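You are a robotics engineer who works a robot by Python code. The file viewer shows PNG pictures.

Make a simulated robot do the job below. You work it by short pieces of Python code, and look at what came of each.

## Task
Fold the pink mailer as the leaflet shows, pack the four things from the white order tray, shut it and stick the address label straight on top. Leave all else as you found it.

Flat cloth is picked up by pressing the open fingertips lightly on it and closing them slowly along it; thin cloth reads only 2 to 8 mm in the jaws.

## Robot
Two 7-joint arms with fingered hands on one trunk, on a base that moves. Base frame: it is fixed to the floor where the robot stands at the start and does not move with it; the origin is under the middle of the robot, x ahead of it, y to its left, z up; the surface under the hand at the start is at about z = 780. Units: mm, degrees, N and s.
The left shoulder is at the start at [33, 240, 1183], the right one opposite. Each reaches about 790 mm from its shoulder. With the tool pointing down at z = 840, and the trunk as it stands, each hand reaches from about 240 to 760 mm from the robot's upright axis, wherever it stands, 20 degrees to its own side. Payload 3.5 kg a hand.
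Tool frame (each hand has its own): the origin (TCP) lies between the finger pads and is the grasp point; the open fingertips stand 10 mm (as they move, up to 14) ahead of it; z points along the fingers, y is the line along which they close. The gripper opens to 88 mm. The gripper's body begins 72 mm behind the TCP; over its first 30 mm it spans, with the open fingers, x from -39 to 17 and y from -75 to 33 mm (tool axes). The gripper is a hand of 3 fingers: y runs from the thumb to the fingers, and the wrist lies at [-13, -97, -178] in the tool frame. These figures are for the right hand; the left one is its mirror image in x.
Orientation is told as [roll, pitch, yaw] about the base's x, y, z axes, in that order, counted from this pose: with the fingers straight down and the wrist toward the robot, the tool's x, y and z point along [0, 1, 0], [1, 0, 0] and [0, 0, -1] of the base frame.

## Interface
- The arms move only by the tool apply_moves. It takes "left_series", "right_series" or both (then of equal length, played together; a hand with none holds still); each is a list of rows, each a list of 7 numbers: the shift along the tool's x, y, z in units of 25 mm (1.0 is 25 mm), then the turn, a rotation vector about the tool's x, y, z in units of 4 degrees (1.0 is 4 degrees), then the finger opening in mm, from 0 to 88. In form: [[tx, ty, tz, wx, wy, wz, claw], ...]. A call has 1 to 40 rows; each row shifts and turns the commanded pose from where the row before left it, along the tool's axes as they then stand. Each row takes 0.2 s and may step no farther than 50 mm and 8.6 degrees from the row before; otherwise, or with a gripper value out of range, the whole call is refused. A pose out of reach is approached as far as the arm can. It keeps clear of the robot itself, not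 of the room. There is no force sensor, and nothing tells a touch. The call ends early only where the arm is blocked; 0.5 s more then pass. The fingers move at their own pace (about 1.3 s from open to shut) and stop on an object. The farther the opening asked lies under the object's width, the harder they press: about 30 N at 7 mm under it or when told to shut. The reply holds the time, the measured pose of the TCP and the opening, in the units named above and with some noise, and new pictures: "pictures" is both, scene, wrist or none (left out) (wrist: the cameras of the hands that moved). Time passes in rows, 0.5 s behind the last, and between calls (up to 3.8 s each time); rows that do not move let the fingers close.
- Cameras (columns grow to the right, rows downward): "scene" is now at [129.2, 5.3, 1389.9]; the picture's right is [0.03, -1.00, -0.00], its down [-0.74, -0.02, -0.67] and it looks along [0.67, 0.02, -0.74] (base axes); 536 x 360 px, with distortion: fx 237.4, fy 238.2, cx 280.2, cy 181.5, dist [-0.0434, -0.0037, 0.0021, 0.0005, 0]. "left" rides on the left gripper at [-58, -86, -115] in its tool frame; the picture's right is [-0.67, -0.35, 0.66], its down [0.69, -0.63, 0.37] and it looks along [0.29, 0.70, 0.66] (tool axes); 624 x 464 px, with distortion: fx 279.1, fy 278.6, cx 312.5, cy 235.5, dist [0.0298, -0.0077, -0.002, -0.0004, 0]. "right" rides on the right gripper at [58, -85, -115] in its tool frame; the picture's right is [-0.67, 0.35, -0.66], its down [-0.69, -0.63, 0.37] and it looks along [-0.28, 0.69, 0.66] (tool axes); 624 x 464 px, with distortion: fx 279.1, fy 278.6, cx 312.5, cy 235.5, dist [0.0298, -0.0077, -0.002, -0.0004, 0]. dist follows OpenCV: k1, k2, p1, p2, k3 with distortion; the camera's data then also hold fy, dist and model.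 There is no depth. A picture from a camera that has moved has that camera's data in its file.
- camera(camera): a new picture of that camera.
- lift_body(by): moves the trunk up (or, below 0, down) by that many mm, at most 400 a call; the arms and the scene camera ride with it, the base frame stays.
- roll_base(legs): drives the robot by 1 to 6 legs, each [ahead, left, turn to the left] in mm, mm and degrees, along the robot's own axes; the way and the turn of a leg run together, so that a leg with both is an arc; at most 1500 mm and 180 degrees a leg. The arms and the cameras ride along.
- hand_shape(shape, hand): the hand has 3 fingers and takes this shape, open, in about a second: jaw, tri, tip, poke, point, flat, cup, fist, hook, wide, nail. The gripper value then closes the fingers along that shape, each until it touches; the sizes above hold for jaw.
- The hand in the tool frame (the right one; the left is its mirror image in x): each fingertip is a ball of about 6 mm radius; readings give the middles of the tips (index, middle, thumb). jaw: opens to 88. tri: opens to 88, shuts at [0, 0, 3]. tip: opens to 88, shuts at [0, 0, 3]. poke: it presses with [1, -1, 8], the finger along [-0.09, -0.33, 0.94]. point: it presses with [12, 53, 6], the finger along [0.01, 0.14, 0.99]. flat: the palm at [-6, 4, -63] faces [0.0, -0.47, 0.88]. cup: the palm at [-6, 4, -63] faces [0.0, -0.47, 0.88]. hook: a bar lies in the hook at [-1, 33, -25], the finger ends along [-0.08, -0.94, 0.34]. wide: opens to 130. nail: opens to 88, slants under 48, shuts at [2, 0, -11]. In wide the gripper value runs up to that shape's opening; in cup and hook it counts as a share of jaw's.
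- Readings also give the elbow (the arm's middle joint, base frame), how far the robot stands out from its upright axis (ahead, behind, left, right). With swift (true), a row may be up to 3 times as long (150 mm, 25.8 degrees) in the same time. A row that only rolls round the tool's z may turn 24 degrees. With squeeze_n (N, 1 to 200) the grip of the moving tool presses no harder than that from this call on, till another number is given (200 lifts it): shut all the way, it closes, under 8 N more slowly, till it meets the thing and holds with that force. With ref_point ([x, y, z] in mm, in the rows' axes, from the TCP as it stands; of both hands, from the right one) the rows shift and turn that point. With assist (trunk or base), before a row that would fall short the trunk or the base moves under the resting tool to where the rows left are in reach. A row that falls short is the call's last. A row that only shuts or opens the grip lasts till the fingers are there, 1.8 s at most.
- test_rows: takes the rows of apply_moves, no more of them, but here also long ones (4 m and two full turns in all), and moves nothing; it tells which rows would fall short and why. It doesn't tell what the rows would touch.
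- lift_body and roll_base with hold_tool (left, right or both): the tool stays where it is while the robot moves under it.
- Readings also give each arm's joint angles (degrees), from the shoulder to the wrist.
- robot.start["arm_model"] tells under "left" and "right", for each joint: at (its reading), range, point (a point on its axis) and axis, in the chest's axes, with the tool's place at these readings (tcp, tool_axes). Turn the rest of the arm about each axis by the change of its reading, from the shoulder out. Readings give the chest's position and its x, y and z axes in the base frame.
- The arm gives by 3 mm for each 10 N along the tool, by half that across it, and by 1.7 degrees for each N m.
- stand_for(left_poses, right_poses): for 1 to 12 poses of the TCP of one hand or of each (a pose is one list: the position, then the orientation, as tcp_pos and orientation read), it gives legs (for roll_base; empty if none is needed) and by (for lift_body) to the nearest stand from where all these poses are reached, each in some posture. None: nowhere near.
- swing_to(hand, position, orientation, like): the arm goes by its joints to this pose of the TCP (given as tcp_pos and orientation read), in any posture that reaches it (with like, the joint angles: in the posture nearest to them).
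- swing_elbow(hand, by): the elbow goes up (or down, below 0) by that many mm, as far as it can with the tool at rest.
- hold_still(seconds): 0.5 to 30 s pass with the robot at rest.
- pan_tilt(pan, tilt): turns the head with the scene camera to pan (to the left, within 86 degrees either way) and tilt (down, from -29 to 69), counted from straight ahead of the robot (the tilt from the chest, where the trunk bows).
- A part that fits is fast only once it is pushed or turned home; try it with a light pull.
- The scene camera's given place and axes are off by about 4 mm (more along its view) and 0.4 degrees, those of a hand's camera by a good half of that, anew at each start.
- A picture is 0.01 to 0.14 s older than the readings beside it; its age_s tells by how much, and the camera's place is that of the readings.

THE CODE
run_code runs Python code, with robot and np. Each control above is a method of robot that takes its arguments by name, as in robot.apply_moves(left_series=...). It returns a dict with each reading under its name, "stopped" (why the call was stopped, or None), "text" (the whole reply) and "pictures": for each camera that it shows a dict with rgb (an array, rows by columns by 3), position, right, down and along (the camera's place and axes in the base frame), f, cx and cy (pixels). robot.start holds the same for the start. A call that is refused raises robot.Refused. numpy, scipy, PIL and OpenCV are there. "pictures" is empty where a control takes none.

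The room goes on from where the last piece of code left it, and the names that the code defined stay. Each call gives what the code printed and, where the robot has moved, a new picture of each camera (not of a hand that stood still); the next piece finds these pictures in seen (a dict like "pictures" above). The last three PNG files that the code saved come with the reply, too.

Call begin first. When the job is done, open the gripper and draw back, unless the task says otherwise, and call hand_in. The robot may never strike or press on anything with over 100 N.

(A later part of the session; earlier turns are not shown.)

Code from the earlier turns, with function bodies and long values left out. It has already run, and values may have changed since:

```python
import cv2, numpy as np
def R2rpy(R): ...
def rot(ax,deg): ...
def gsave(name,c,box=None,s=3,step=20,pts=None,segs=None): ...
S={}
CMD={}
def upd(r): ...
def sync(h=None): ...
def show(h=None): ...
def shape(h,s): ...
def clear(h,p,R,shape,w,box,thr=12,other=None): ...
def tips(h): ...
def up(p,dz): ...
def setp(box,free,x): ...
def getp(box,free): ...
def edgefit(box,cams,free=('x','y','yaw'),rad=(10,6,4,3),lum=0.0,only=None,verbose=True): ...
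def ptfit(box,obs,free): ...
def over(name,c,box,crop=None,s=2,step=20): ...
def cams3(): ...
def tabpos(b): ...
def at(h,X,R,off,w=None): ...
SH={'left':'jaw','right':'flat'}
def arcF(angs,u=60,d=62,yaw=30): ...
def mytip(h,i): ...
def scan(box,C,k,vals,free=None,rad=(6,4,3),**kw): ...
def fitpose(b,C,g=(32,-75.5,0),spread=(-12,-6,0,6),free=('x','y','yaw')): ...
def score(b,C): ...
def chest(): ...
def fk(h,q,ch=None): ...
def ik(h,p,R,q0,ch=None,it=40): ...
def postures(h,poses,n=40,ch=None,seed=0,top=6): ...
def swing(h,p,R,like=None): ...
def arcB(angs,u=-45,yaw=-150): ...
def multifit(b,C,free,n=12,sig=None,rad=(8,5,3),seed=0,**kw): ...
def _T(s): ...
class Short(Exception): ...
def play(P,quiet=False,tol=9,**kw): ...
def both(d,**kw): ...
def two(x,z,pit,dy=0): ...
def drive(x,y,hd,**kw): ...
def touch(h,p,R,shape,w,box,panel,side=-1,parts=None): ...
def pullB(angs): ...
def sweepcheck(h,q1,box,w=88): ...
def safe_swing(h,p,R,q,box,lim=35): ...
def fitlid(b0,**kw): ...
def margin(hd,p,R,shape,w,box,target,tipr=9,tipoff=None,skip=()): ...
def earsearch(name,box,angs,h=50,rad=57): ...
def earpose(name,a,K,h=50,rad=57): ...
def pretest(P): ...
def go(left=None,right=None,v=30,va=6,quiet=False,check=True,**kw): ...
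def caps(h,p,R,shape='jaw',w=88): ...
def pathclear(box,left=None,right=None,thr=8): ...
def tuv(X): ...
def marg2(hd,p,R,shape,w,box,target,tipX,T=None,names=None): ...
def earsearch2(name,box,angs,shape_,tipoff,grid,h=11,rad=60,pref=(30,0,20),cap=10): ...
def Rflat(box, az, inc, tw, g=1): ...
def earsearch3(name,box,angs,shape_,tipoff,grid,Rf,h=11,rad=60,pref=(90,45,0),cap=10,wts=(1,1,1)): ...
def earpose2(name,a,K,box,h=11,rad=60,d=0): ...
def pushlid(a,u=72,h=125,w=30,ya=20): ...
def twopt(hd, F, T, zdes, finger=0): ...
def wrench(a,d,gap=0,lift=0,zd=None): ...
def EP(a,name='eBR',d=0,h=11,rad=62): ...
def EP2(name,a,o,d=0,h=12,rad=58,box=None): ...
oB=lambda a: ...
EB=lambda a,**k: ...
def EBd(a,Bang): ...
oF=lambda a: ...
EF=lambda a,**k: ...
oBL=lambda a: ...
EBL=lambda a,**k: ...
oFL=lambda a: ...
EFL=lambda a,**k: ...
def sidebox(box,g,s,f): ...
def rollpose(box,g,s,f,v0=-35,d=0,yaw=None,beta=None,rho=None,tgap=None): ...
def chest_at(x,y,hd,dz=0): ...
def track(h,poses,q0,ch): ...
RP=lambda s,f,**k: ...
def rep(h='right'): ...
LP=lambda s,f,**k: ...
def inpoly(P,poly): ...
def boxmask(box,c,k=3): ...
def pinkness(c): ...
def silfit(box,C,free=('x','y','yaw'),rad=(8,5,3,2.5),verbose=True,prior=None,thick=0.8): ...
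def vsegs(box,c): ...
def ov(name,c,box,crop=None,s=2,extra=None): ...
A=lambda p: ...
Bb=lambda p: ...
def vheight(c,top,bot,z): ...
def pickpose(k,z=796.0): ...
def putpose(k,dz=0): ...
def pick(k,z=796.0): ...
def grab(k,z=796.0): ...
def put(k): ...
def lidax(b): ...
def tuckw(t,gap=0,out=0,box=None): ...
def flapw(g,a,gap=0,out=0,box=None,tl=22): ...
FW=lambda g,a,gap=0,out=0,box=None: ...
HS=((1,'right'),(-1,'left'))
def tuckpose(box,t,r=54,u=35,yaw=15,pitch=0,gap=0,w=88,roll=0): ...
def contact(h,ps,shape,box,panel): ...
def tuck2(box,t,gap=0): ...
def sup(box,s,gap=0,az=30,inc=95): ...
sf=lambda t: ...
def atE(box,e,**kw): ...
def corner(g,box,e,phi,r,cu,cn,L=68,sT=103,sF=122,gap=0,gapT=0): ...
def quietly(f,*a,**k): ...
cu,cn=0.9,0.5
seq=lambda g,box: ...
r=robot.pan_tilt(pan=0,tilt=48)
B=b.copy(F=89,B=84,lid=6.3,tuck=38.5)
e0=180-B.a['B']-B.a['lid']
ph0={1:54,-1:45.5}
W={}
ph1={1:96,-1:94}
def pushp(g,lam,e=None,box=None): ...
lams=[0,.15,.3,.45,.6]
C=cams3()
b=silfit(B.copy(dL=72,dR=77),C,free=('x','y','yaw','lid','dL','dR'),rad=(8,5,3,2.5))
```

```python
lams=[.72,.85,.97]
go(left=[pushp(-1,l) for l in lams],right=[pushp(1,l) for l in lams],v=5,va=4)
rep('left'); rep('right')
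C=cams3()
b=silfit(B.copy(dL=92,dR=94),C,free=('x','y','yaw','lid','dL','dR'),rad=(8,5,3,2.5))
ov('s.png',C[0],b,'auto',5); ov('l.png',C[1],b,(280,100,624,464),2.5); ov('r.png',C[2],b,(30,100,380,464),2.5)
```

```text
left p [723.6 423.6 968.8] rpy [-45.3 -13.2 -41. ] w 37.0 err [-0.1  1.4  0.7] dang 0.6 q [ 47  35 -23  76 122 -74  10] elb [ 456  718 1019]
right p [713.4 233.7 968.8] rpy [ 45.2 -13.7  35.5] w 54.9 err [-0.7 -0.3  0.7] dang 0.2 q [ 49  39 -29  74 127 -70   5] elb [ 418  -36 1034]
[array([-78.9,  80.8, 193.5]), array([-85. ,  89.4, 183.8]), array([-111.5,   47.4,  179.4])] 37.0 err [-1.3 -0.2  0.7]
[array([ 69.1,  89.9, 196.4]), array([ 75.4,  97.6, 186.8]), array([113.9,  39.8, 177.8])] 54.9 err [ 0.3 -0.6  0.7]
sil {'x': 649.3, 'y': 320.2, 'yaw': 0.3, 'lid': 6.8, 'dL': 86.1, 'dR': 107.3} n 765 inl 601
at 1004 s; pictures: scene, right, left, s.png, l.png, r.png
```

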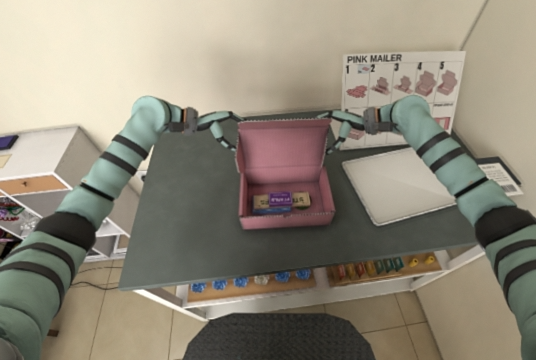

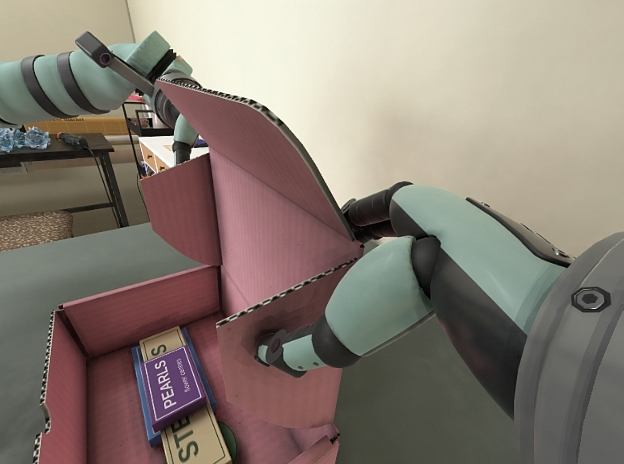

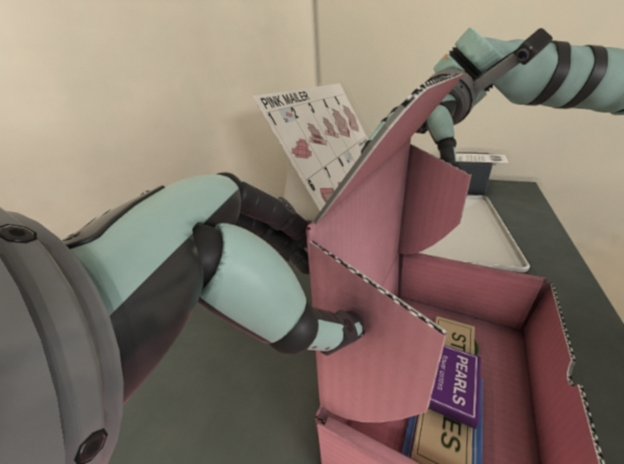

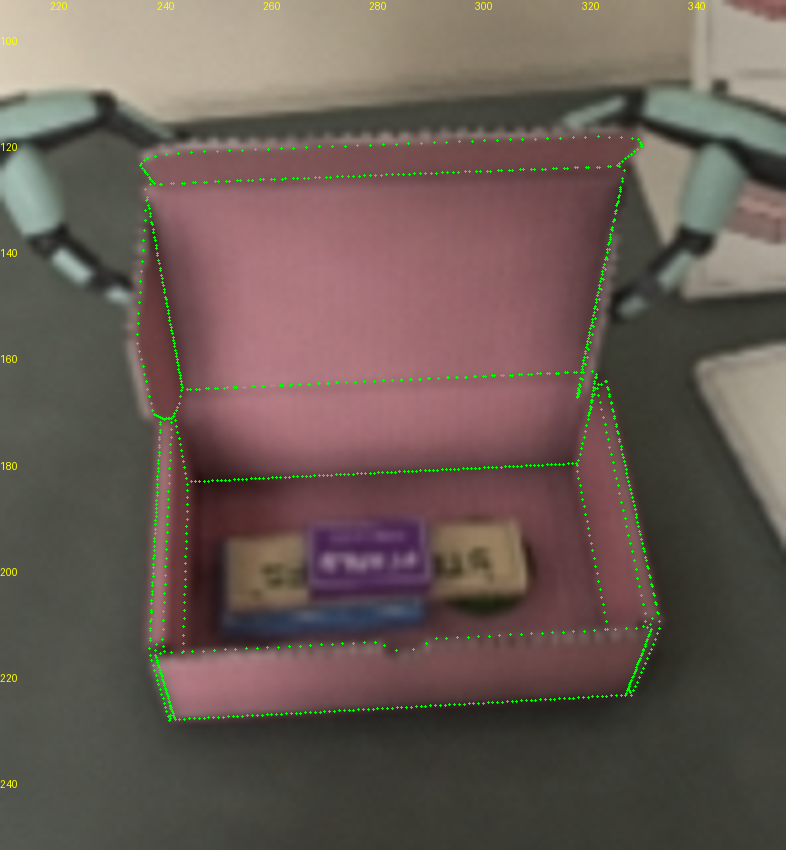

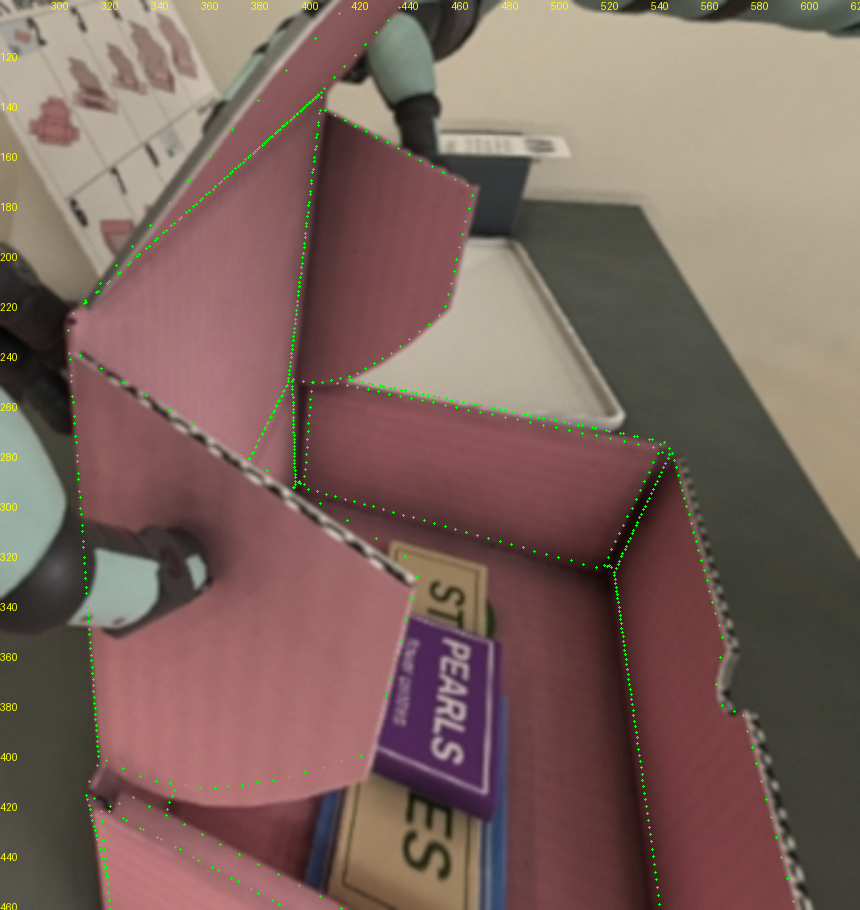

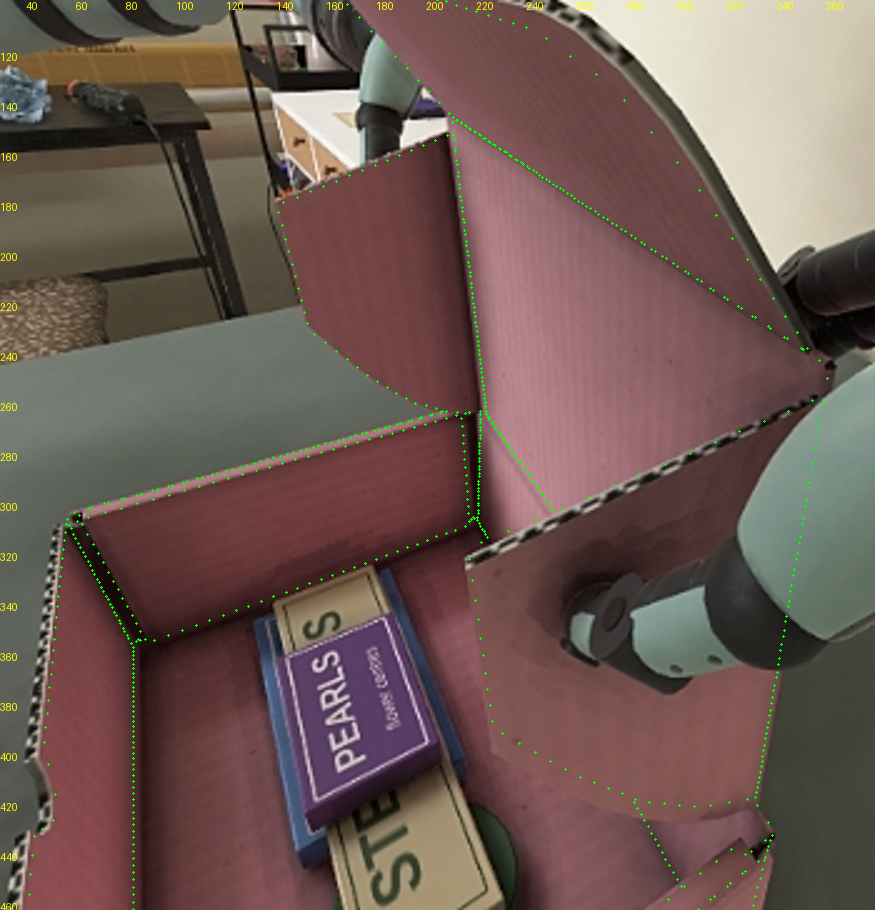

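```python
B=b.copy(tuck=38.5)
r=upd(robot.hold_still(seconds=0.6)); print(r['text'][:200])
rep('left'); rep('right')
C=cams3()
b=silfit(B,C,free=('x','y','yaw','lid','dL','dR','B'),rad=(8,5,3,2.5))
for g,h in HS:
    for t,pan in zip(tips(h),('lid','lid','dR' if g>0 else 'dL')):
        print(h,pan,np.round((np.linalg.inv(b.T()[pan])@np.append(t,1))[:3],1))
```

```text
time: 1004.9
left_tcp_pos: [723.4, 423.3, 968.7]
left_orientation: [-45.4, -13.2, -41.2]
left_width: 38.5
left_shape: jaw
left_fingertips: [[-4.7, 23.6, 3.4], [8.6, 23.5, 3.0], [1.1, -27.0, 1.8]]
left
[array([-83.2,  88. , 193.3]), array([-89.1,  95.9, 184.4]), array([-119.4,   55.1,  178.8])] 38.5 err [-1.1 -0.3  0.6]
[array([ 63.7,  87.8, 196.5]), array([ 70.4,  95.1, 186.9]), array([104. ,  35.9, 177.4])] 58.2 err [ 0.5 -0.7  0.8]
sil {'x': 649.1, 'y': 319.9, 'yaw': 0.5, 'lid': 7.1, 'dL': 85.1, 'dR': 108.1, 'B': 83.8} n 772 inl 613
right lid [ 63.6 272.3  -6.3]
right lid [ 70.3 262.7 -13.5]
right dR [155.  254.1  -8.9]
left lid [-83.4 269.2  -6.8]
left lid [-89.2 260.1 -14.5]
left dL [-136.6  255.2   -7.8]
at 1005 s; pictures: scene, right
```

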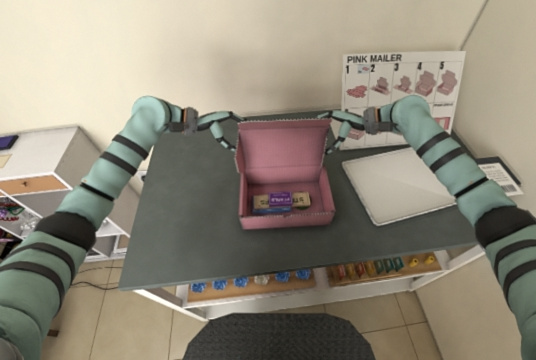

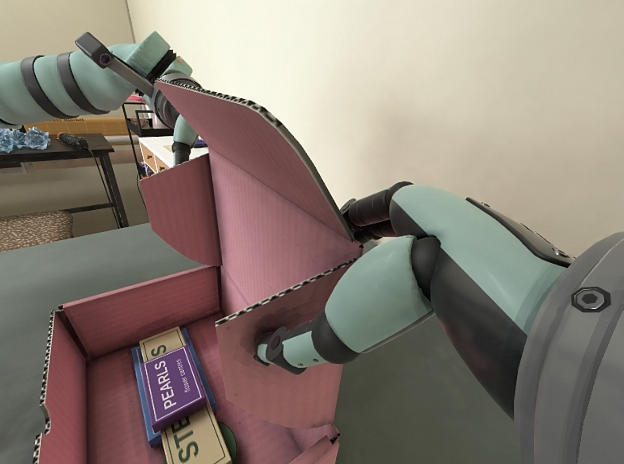

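```python
B=b.copy()
def swinglid(box,d,hs=('left','right'),step=3,extra=None,**kw):
    eu,es,en=lidax(box); H=box.pt('lid',0,150.5,0); n=int(np.ceil(abs(d)/step)); P={h:[] for h in hs}
    for t in np.arange(1,n+1)/n:
        Q=rot(eu,d*t)
        for h in hs: P[h].append([H+Q@(CMD[h][0]-H)+(0 if extra is None else np.array(extra[h])*t),Q@CMD[h][1],CMD[h][2]])
    pretest(P); return play(P,**kw)
print(np.cross(*lidax(B)[1:]),lidax(B)[0])
swinglid(B,21)
C=cams3()
b=silfit(B.copy(lid=B.a['lid']+20),C,free=('x','y','yaw','lid','dL','dR','B'),rad=(8,5,3,2.5))
B=b; rep('left'); rep('right')
ov('s.png',C[0],b,'auto',5); gsave('l.png',C[1],(280,200,560,464),3); gsave('r.png',C[2],(80,200,380,464),3)
```

```text
[ 0. -1.  0.] [ 0. -1.  0.]
left p [683.  423.9 960.2] rpy [-29.3 -28.1 -47.2] w 55.9 err [-1.2  2.   2.4] dang 0.4 q [ 34  35 -18  95 108 -63  -4] elb [403 735 976]
right p [676.5 231.8 953.2] rpy [ 31.6 -30.3  40.4] w 58.3 err [ 1.2 -1.9 -0.6] dang 0.2 q [ 34  38 -21  92 117 -59 -12] elb [357 -49 986]
sil {'x': 638.7, 'y': 320.3, 'yaw': 3.1, 'lid': 18.2, 'dL': 76.9, 'dR': 106.6, 'B': 87.0} n 714 inl 462
[array([-74.5,  64.7, 194. ]), array([-80. ,  75.9, 187.8]), array([-124.6,   27.2,  160.1])] 55.9 err [-2.  -1.1  2.4]
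[array([ 66.1,  53.7, 189.1]), array([ 75.3,  63.4, 182.5]), array([106.4,   8.2, 151.6])] 58.3 err [ 1.9  1.1 -0.6]
at 1007 s; pictures: scene, right, left, s.png, l.png, r.png
```

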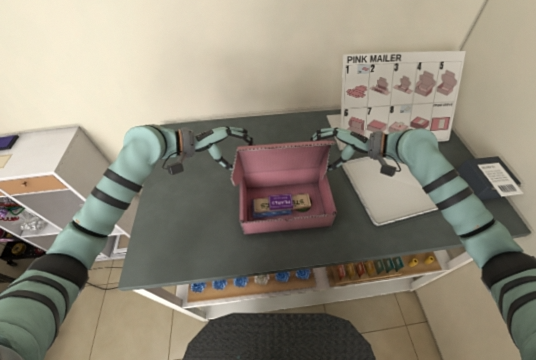

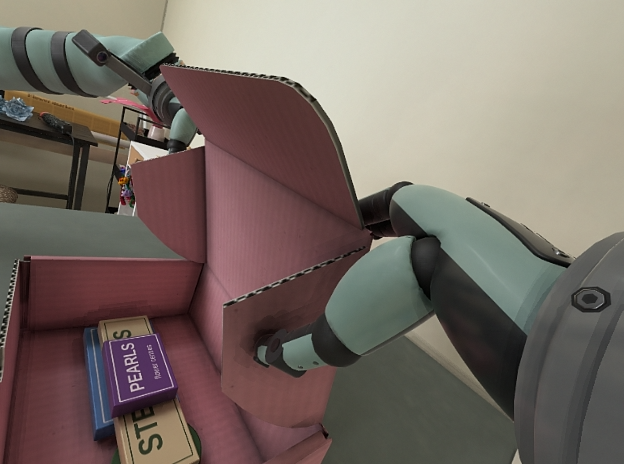

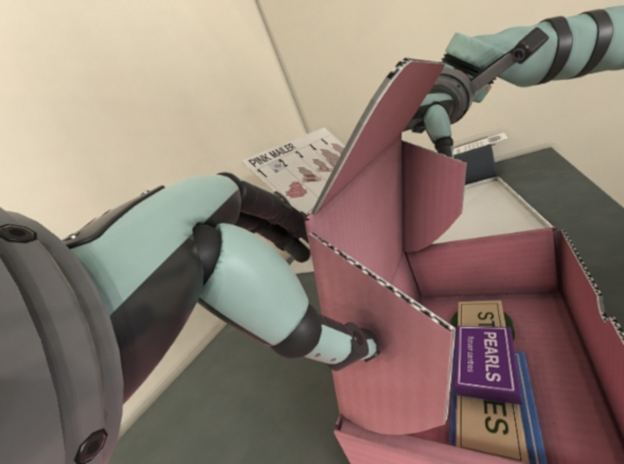

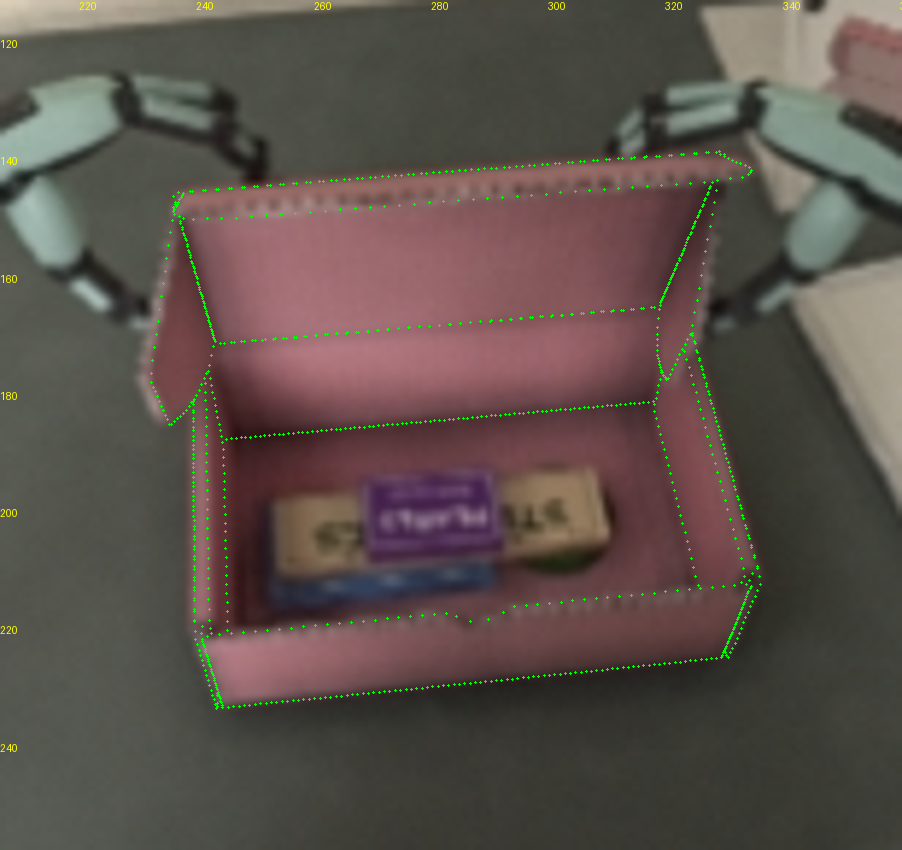

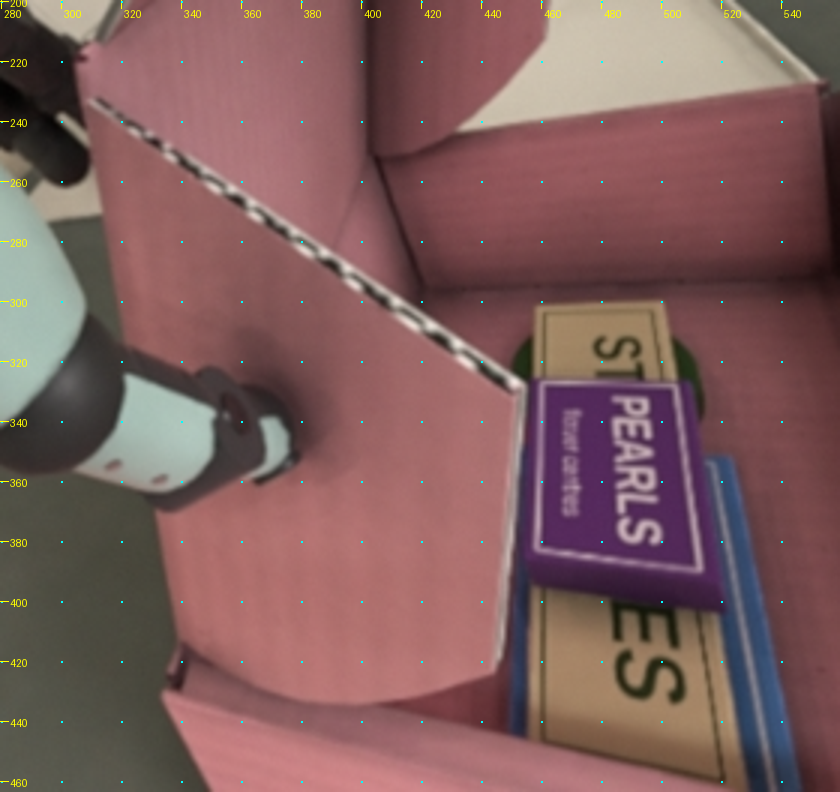

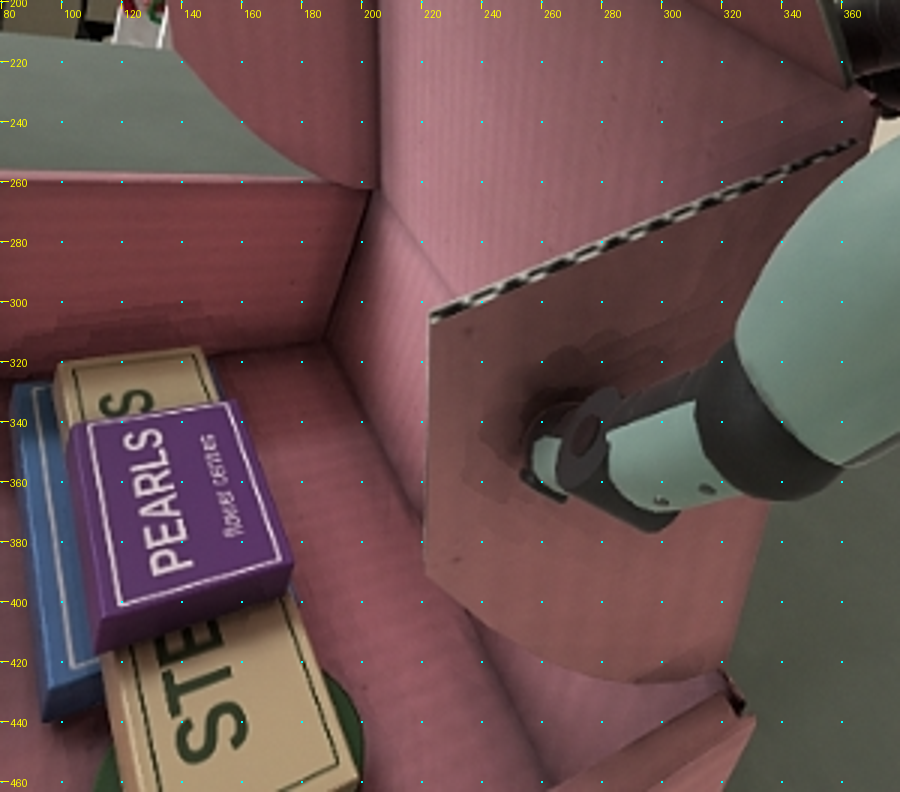

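```python
def contacts(b):
    for g,h in HS:
        print(h,S[h+'_width'],[ (pan,np.round((np.linalg.inv(b.T()[pan])@np.append(t,1))[:3]*[g,1,1]-[0 if pan=='lid' else 109.5,150.5,0],1).tolist()) for t,pan in zip(tips(h),('lid','lid','dR' if g>0 else 'dL'))])
contacts(B)
e=180-B.a['B']-B.a['lid']; print(e)
tg=corner(-1,B,e,93,52,cu,cn,L=76,sT=100,sF=122)
print(np.round(tg[0]-CMD['left'][0],1),np.round(R2rpy(tg[1])),tg[2],np.round(R2rpy(CMD['left'][1])))
```

```text
right 58.3 [('lid', [66.1, 117.0, -5.0]), ('lid', [75.3, 108.0, -12.6]), ('dR', [47.6, 92.7, -10.9])]
left 55.9 [('lid', [74.5, 118.8, -16.9]), ('lid', [80.0, 109.9, -26.1]), ('dL', [30.8, 95.9, -8.4])]
74.83963953258534
[-19.8  -5.   -0. ] [-38. -27. -33.] 64 [-29. -28. -47.]
at 1007 s; pictures: none, as the robot has not moved
```

```python
b=silfit(B,C,free=('x','y','yaw','lid','dL','dR','B','tuck','tilt','roll','z'),rad=(10,6,4,2.5)); contacts(b)
b2=silfit(B,C[1:],free=('x','y','yaw','lid','dL','dR','B','tuck'),rad=(10,6,4,2.5)); contacts(b2)
ov('l.png',C[1],b,(280,40,624,464),2.3); ov('r.png',C[2],b,(0,40,400,464),2.3)
```

```text
sil {'x': 639.7, 'y': 319.8, 'yaw': 2.8, 'lid': 16.4, 'dL': 76.0, 'dR': 107.0, 'B': 87.2, 'tuck': 39.3, 'tilt': 1.1, 'roll': -0.1, 'z': 778.3} n 722 inl 548
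right 58.3 [('lid', [65.5, 117.2, -5.1]), ('lid', [74.6, 108.3, -12.8]), ('dR', [47.2, 92.4, -10.7])]
left 55.9 [('lid', [75.2, 119.4, -16.5]), ('lid', [80.7, 110.7, -25.7]), ('dL', [31.5, 96.3, -8.3])]
sil {'x': 638.8, 'y': 320.6, 'yaw': 3.0, 'lid': 19.4, 'dL': 71.4, 'dR': 106.1, 'B': 86.8, 'tuck': 36.3} n 367 inl 222
right 58.3 [('lid', [66.4, 117.0, -6.6]), ('lid', [75.6, 107.9, -14.1]), ('dR', [46.4, 93.6, -10.5])]
left 55.9 [('lid', [74.2, 118.6, -18.4]), ('lid', [79.7, 109.6, -27.5]), ('dL', [30.4, 96.5, -5.4])]
at 1007 s; pictures: l.png, r.png
```

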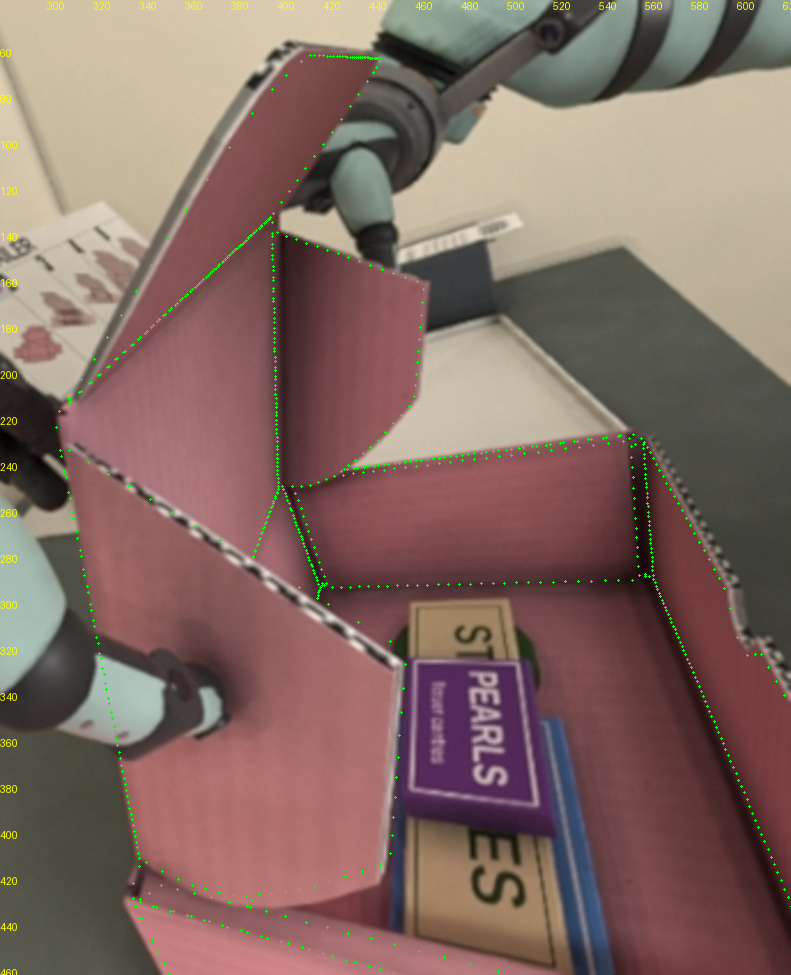

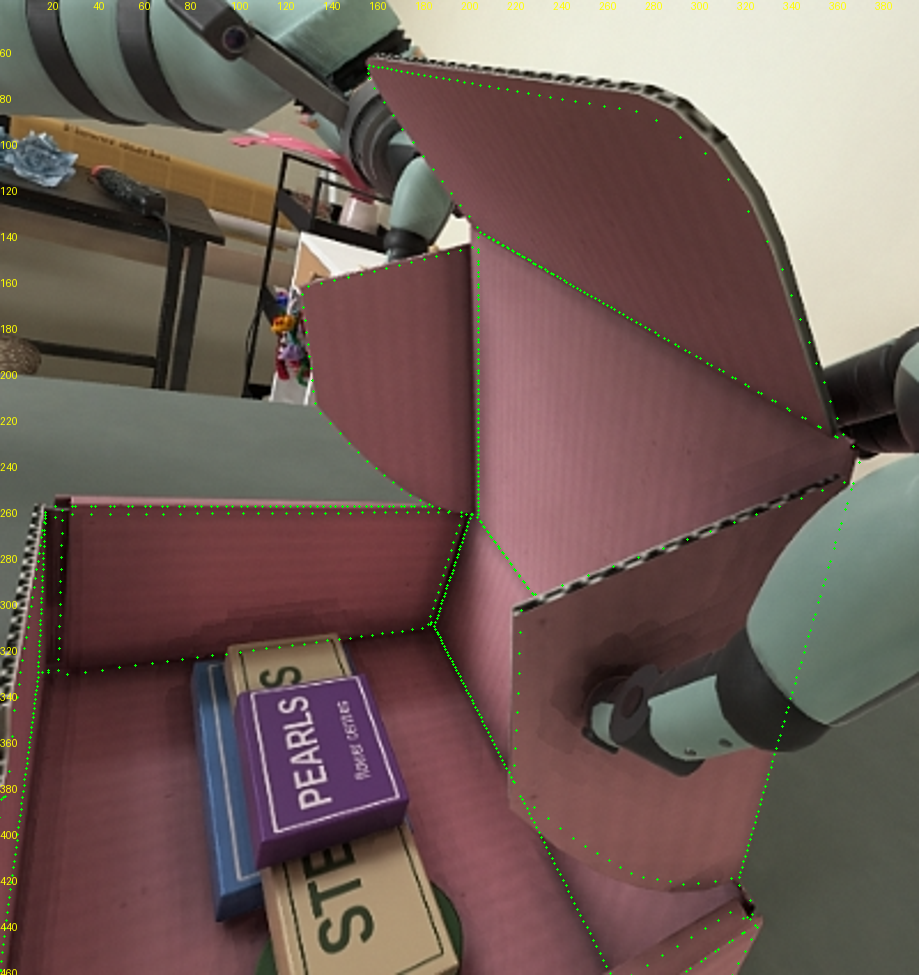

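```python
B=B.copy(dL=76)
CMD['right'][2]=58; CMD['left'][2]=56
swinglid(B,-13,quiet=True)
eu=lidax(B)[0]
l=CMD['left']; r=CMD['right']
go(left=[(l[0]-eu*26,l[1],62)],right=[(r[0]+eu*40,r[1],62)],v=6)
C=cams3()
b=silfit(B.copy(lid=10,B=85,dL=50,dR=70),C,free=('x','y','yaw','lid','dL','dR','B'),rad=(16,10,6,4,2.5)); contacts(b)
ov('s.png',C[0],b,'auto',5); ov('l.png',C[1],b,(280,40,624,464),2); ov('r.png',C[2],b,(0,40,400,464),2)
```

```text
left p [705.1 450.5 960.7] rpy [-39.9 -19.6 -43. ] w 61.2 err [-1.1  1.3 -0.9] dang 0.2 q [ 40  38 -19  84 121 -72   2] elb [ 427  737 1001]
right p [700.7 194.7 961.7] rpy [ 40. -20.  37.] w 62.6 err [ 0.3 -0.3 -0.3] dang 0.4 q [ 42  42 -24  79 128 -70  -4] elb [ 388  -57 1023]
sil {'x': 639.9, 'y': 318.4, 'yaw': 2.4, 'lid': 7.2, 'dL': 57.3, 'dR': 80.6, 'B': 86.8} n 691 inl 528
right 62.6 [('lid', [102.2, 118.8, -8.7]), ('lid', [108.9, 109.1, -17.3]), ('dR', [52.8, 93.8, -27.4])]
left 61.2 [('lid', [101.1, 115.9, -19.5]), ('lid', [106.0, 107.5, -28.3]), ('dL', [45.9, 91.7, -20.8])]
at 1010 s; pictures: scene, right, left, s.png, l.png, r.png
```

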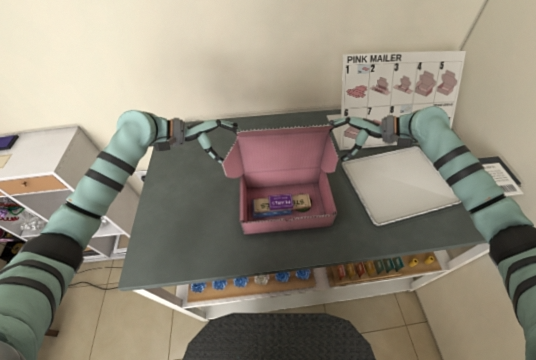

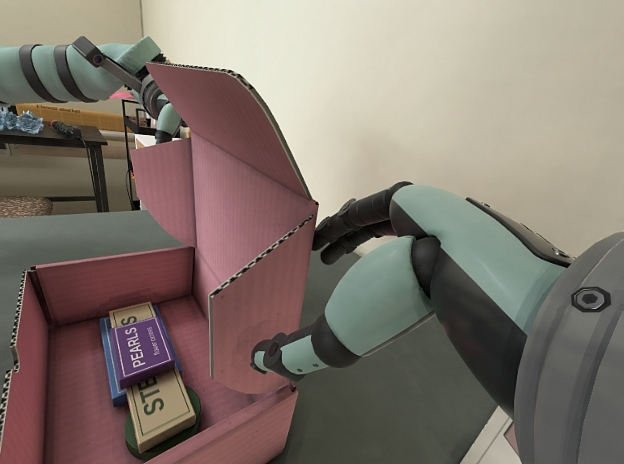

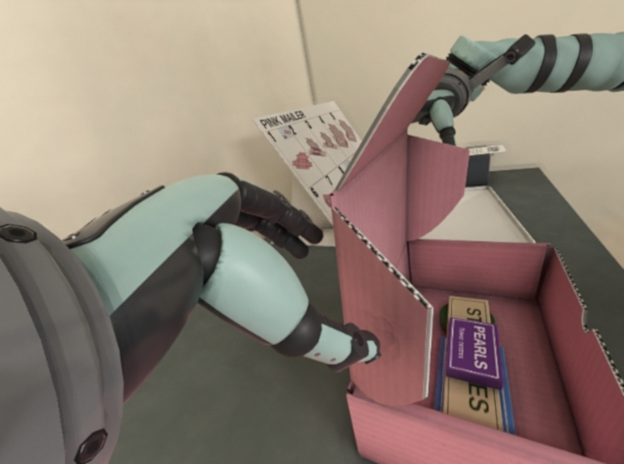

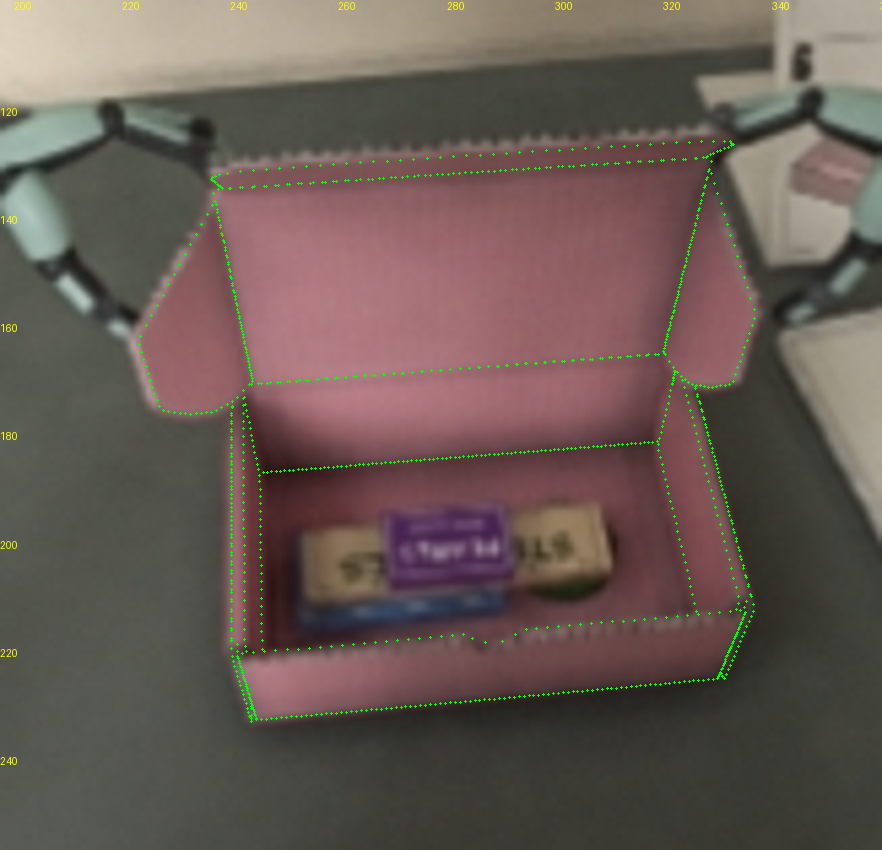

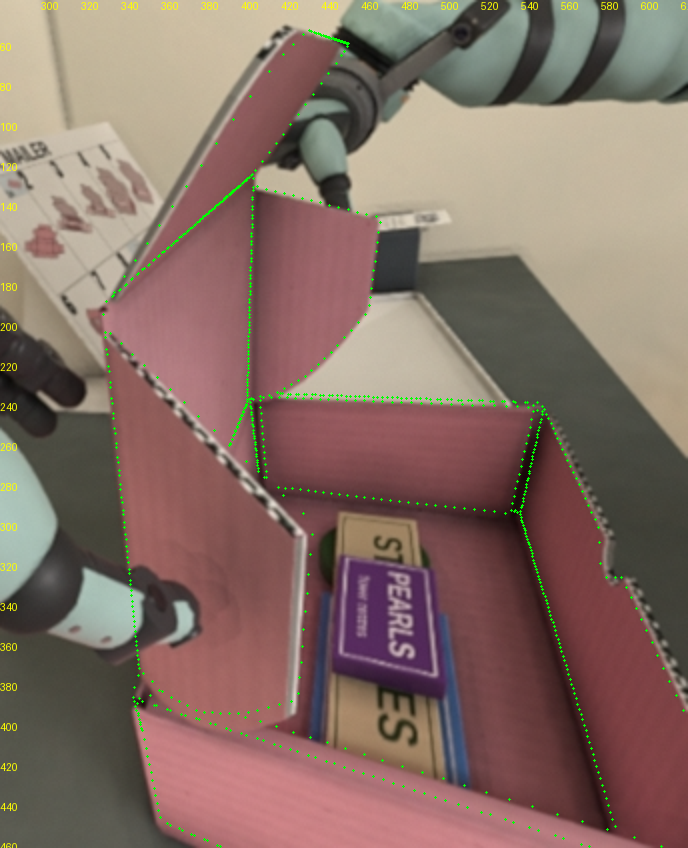

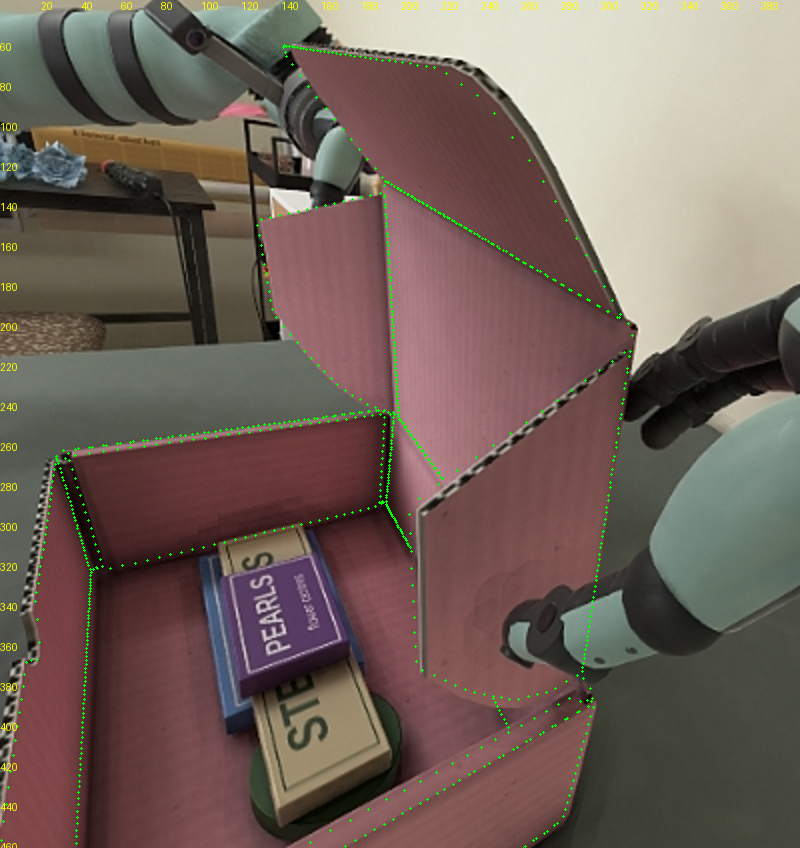

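```python
B=b.copy(dL=56.5,tuck=38); e0=180-B.a['B']-B.a['lid']; print(e0)
PL=lambda lam,gap=0,box=None,e=None:corner(-1,box or B,e or e0,56.5+35*lam,54-3*lam,cu,cn,L=76,sT=103,sF=124,gap=gap,gapT=gap)
PR=lambda lam,gap=0,box=None,e=None:corner(1,box or B,e or e0,80.5+7*lam,24,cu,cn,L=56,sT=103,sF=122,gap=gap,gapT=gap)
for lam in (0,1):
    for g,h,f in ((1,'right',PR),(-1,'left',PL)):
        ps=f(lam); bb=B.copy(dL=56.5+35*lam,dR=80.5+7*lam)
        print(lam,h,np.round(R2rpy(ps[1])),ps[2],clear(h,ps[0],ps[1],'jaw',ps[2],bb,thr=15),contact(h,ps,'jaw',bb,'lid'),contact(h,ps,'jaw',bb,'dR' if g>0 else 'dL'))
for h,w in (('left',62),('right',62)): sync(h); CMD[h][2]=w
pathclear(B,left=[PL(0,5)],right=[PR(0,5)],thr=10)
```

```text
86.01525673701327
0 right [ 38. -19.  55.] 44 {'lid': ('index', -0.2), 'tuck': ('index', 13.8), 'dR': ('thumb', -1.2)} ('index', np.float64(-0.3), array([ 75.3, 271. ,  -6.6])) ('thumb', np.float64(-1.3), array([133.6, 252.6,  -6.1]))
0 left [-40. -16. -44.] 64 {'lid': ('index', 0.2), 'tuck': ('index', 11.6), 'dL': ('thumb', -0.5)} ('index', np.float64(0.1), array([-89.2, 273.6,  -7. ])) ('thumb', np.float64(-0.6), array([-163.1,  253.2,   -6.8]))
1 right [ 39. -19.  53.] 44 {'lid': ('index', -0.1), 'tuck': ('index', 13.9), 'dR': ('thumb', -1.1)} ('index', np.float64(-0.2), array([ 73.3, 271. ,  -6.7])) ('thumb', np.float64(-1.2), array([133.7, 252.6,  -6.2]))
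1 left [-44. -17. -32.] 64 {'lid': ('index', 0.4), 'tuck': ('index', 10.4), 'dL': ('thumb', -0.6)} ('index', np.float64(0.3), array([-70.1, 273.6,  -7.2])) ('thumb', np.float64(-0.7), array([-160.4,  253.2,   -6.7]))
clear: {('left', 'lid'): (('index', 5.2), '4/4'), ('left', 'dL'): (('thumb', 4.5), '4/4'), ('right', 'lid'): (('index', -2.4), '1/4'), ('right', 'dR'): (('index', 3.4), '1/4')}
at 1010 s; pictures: none, as the robot has not moved
```

```python
eu,es,en=lidax(B); r=CMD['right']
a=PR(0,12); 
go(right=[(r[0]-en*10,r[1],62),(a[0],a[1],44)],left=[CMD['left'],PL(0,6)],v=8,va=5,quiet=True)
for h,w in (('left',64),('right',44)): sync(h); CMD[h][2]=w
go(right=[PR(0,4),PR(0,0)],left=[PL(0,3),PL(0,0)],v=6,quiet=True)
contacts(B)
lams=[.2,.4,.6,.8,1]
for h in ('left','right'): CMD[h][2]=round(S[h+'_width'])
wl,wr=CMD['left'][2],CMD['right'][2]
go(left=[PL(l)[:2]+(wl,) for l in lams],right=[PR(l)[:2]+(wr,) for l in lams],v=7,va=4)
C=cams3()
b=silfit(B.copy(dL=90,dR=87),C,free=('x','y','yaw','lid','dL','dR','B'),rad=(12,8,5,3,2.5)); contacts(b)
ov('s.png',C[0],b,'auto',5); ov('l.png',C[1],b,(280,40,624,464),2); ov('r.png',C[2],b,(0,40,400,464),2)
```

```text
right 43.3 [('lid', [77.8, 121.3, -6.9]), ('lid', [82.5, 112.2, -16.4]), ('dR', [25.0, 102.0, -8.1])]
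left 63.2 [('lid', [88.0, 123.2, -8.6]), ('lid', [94.8, 114.6, -18.0]), ('dL', [53.1, 103.9, -7.5])]
left p [690.6 417.  968.1] rpy [-43.6 -16.4 -32.4] w 64.5 err [2.8 1.  0.3] dang 0.4 q [ 37  39 -23  96 104 -59  20] elb [412 748 995]
right p [710.7 223.5 967.9] rpy [ 38.8 -18.8  53.7] w 43.4 err [ 0.5 -0.1 -0.1] dang 0.4 q [ 55  35 -28  61 140 -90  -9] elb [ 445  -10 1047]
sil {'x': 638.4, 'y': 319.6, 'yaw': 2.8, 'lid': 7.9, 'dL': 95.6, 'dR': 87.3, 'B': 86.3} n 717 inl 562
right 43.4 [('lid', [76.0, 120.9, -7.9]), ('lid', [80.9, 111.7, -17.1]), ('dR', [24.3, 101.8, -8.1])]
left 64.5 [('lid', [68.3, 122.3, -11.4]), ('lid', [76.4, 113.1, -19.1]), ('dL', [46.5, 102.4, -8.9])]
at 1015 s; pictures: scene, right, left, s.png, l.png, r.png
```

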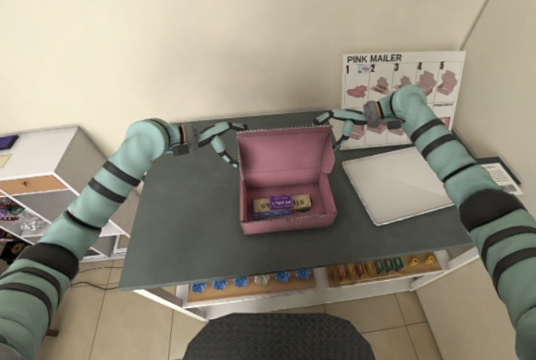

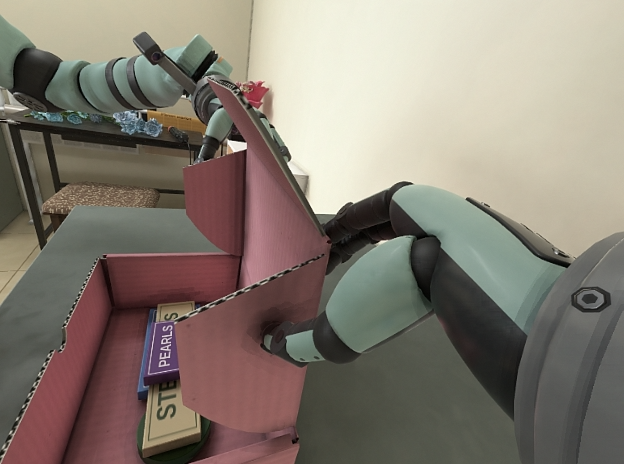

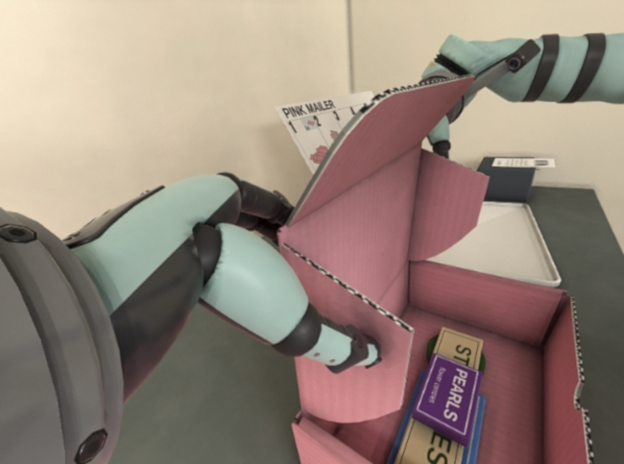

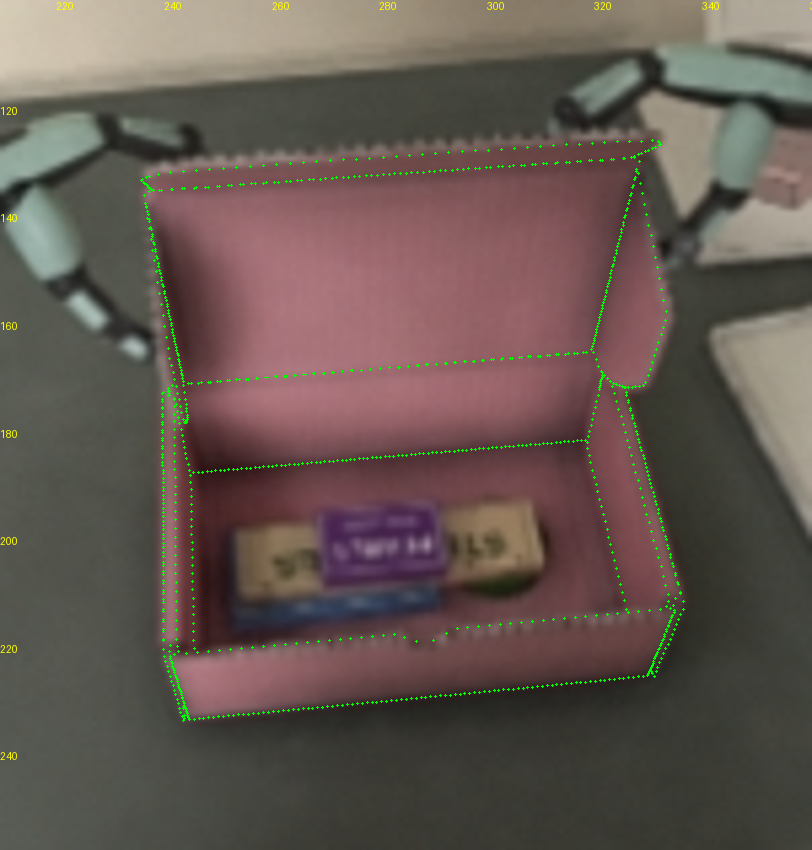

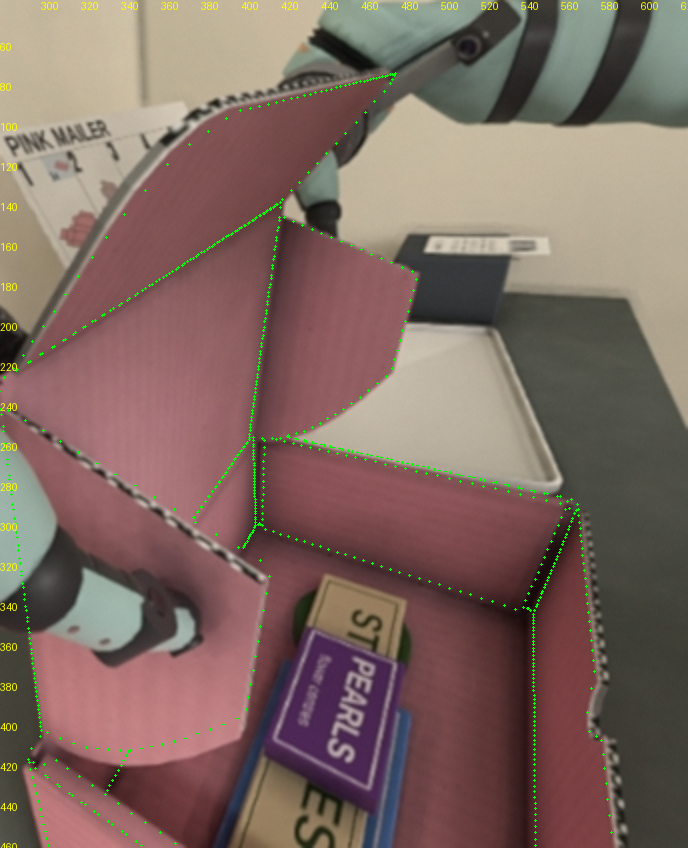

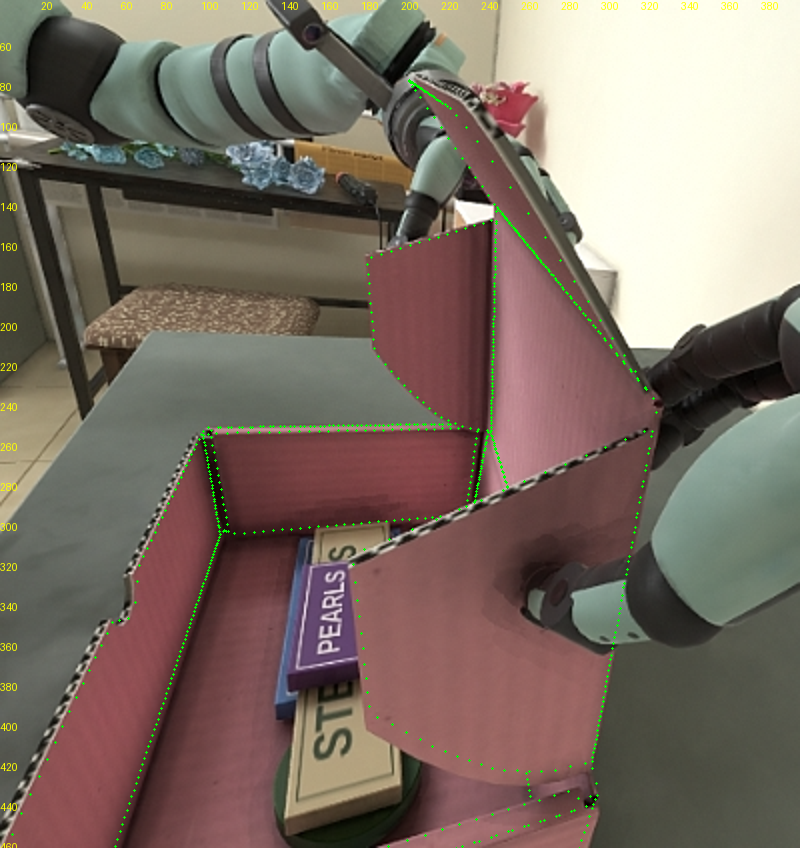

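```python
B=b.copy()
for h in ('left','right'): CMD[h][2]=round(S[h+'_width'])
eu,es,en=lidax(B.copy(lid=B.a['lid']+24))
swinglid(B,24,extra={'left':-es*4+en*3-eu*1.5,'right':-es*4})
C=cams3()
b=silfit(B.copy(lid=B.a['lid']+21),C,free=('x','y','yaw','lid','dL','dR','B'),rad=(12,8,5,3,2.5)); contacts(b); print('e',180-b.a['B']-b.a['lid'])
ov('s.png',C[0],b,'auto',5); gsave('l.png',C[1],(260,200,560,464),3); gsave('r.png',C[2],(80,200,380,464),3)
```

```text
left p [646.6 416.  944. ] rpy [-27.1 -35.3 -40. ] w 63.0 err [2.6 0.7 1.5] dang 0.2 q [ 21  34 -18 109  91 -48  -4] elb [340 744 944]
right p [667.3 220.5 949.2] rpy [ 16.4 -32.5  63.3] w 42.9 err [-0.6 -1.  -0.2] dang 0.3 q [ 37  37 -19  86 127 -76 -28] elb [374 -43 992]
sil {'x': 637.3, 'y': 318.2, 'yaw': 2.4, 'lid': 26.2, 'dL': 94.9, 'dR': 91.1, 'B': 89.6} n 681 inl 501
right 42.9 [('lid', [74.2, 115.0, -6.8]), ('lid', [80.3, 105.8, -16.8]), ('dR', [22.6, 94.6, -8.8])]
left 63.0 [('lid', [70.9, 116.3, -8.0]), ('lid', [79.1, 107.4, -16.1]), ('dL', [49.0, 94.2, -12.5])]
e 64.2278296887854
at 1017 s; pictures: scene, right, left, s.png, l.png, r.png
```

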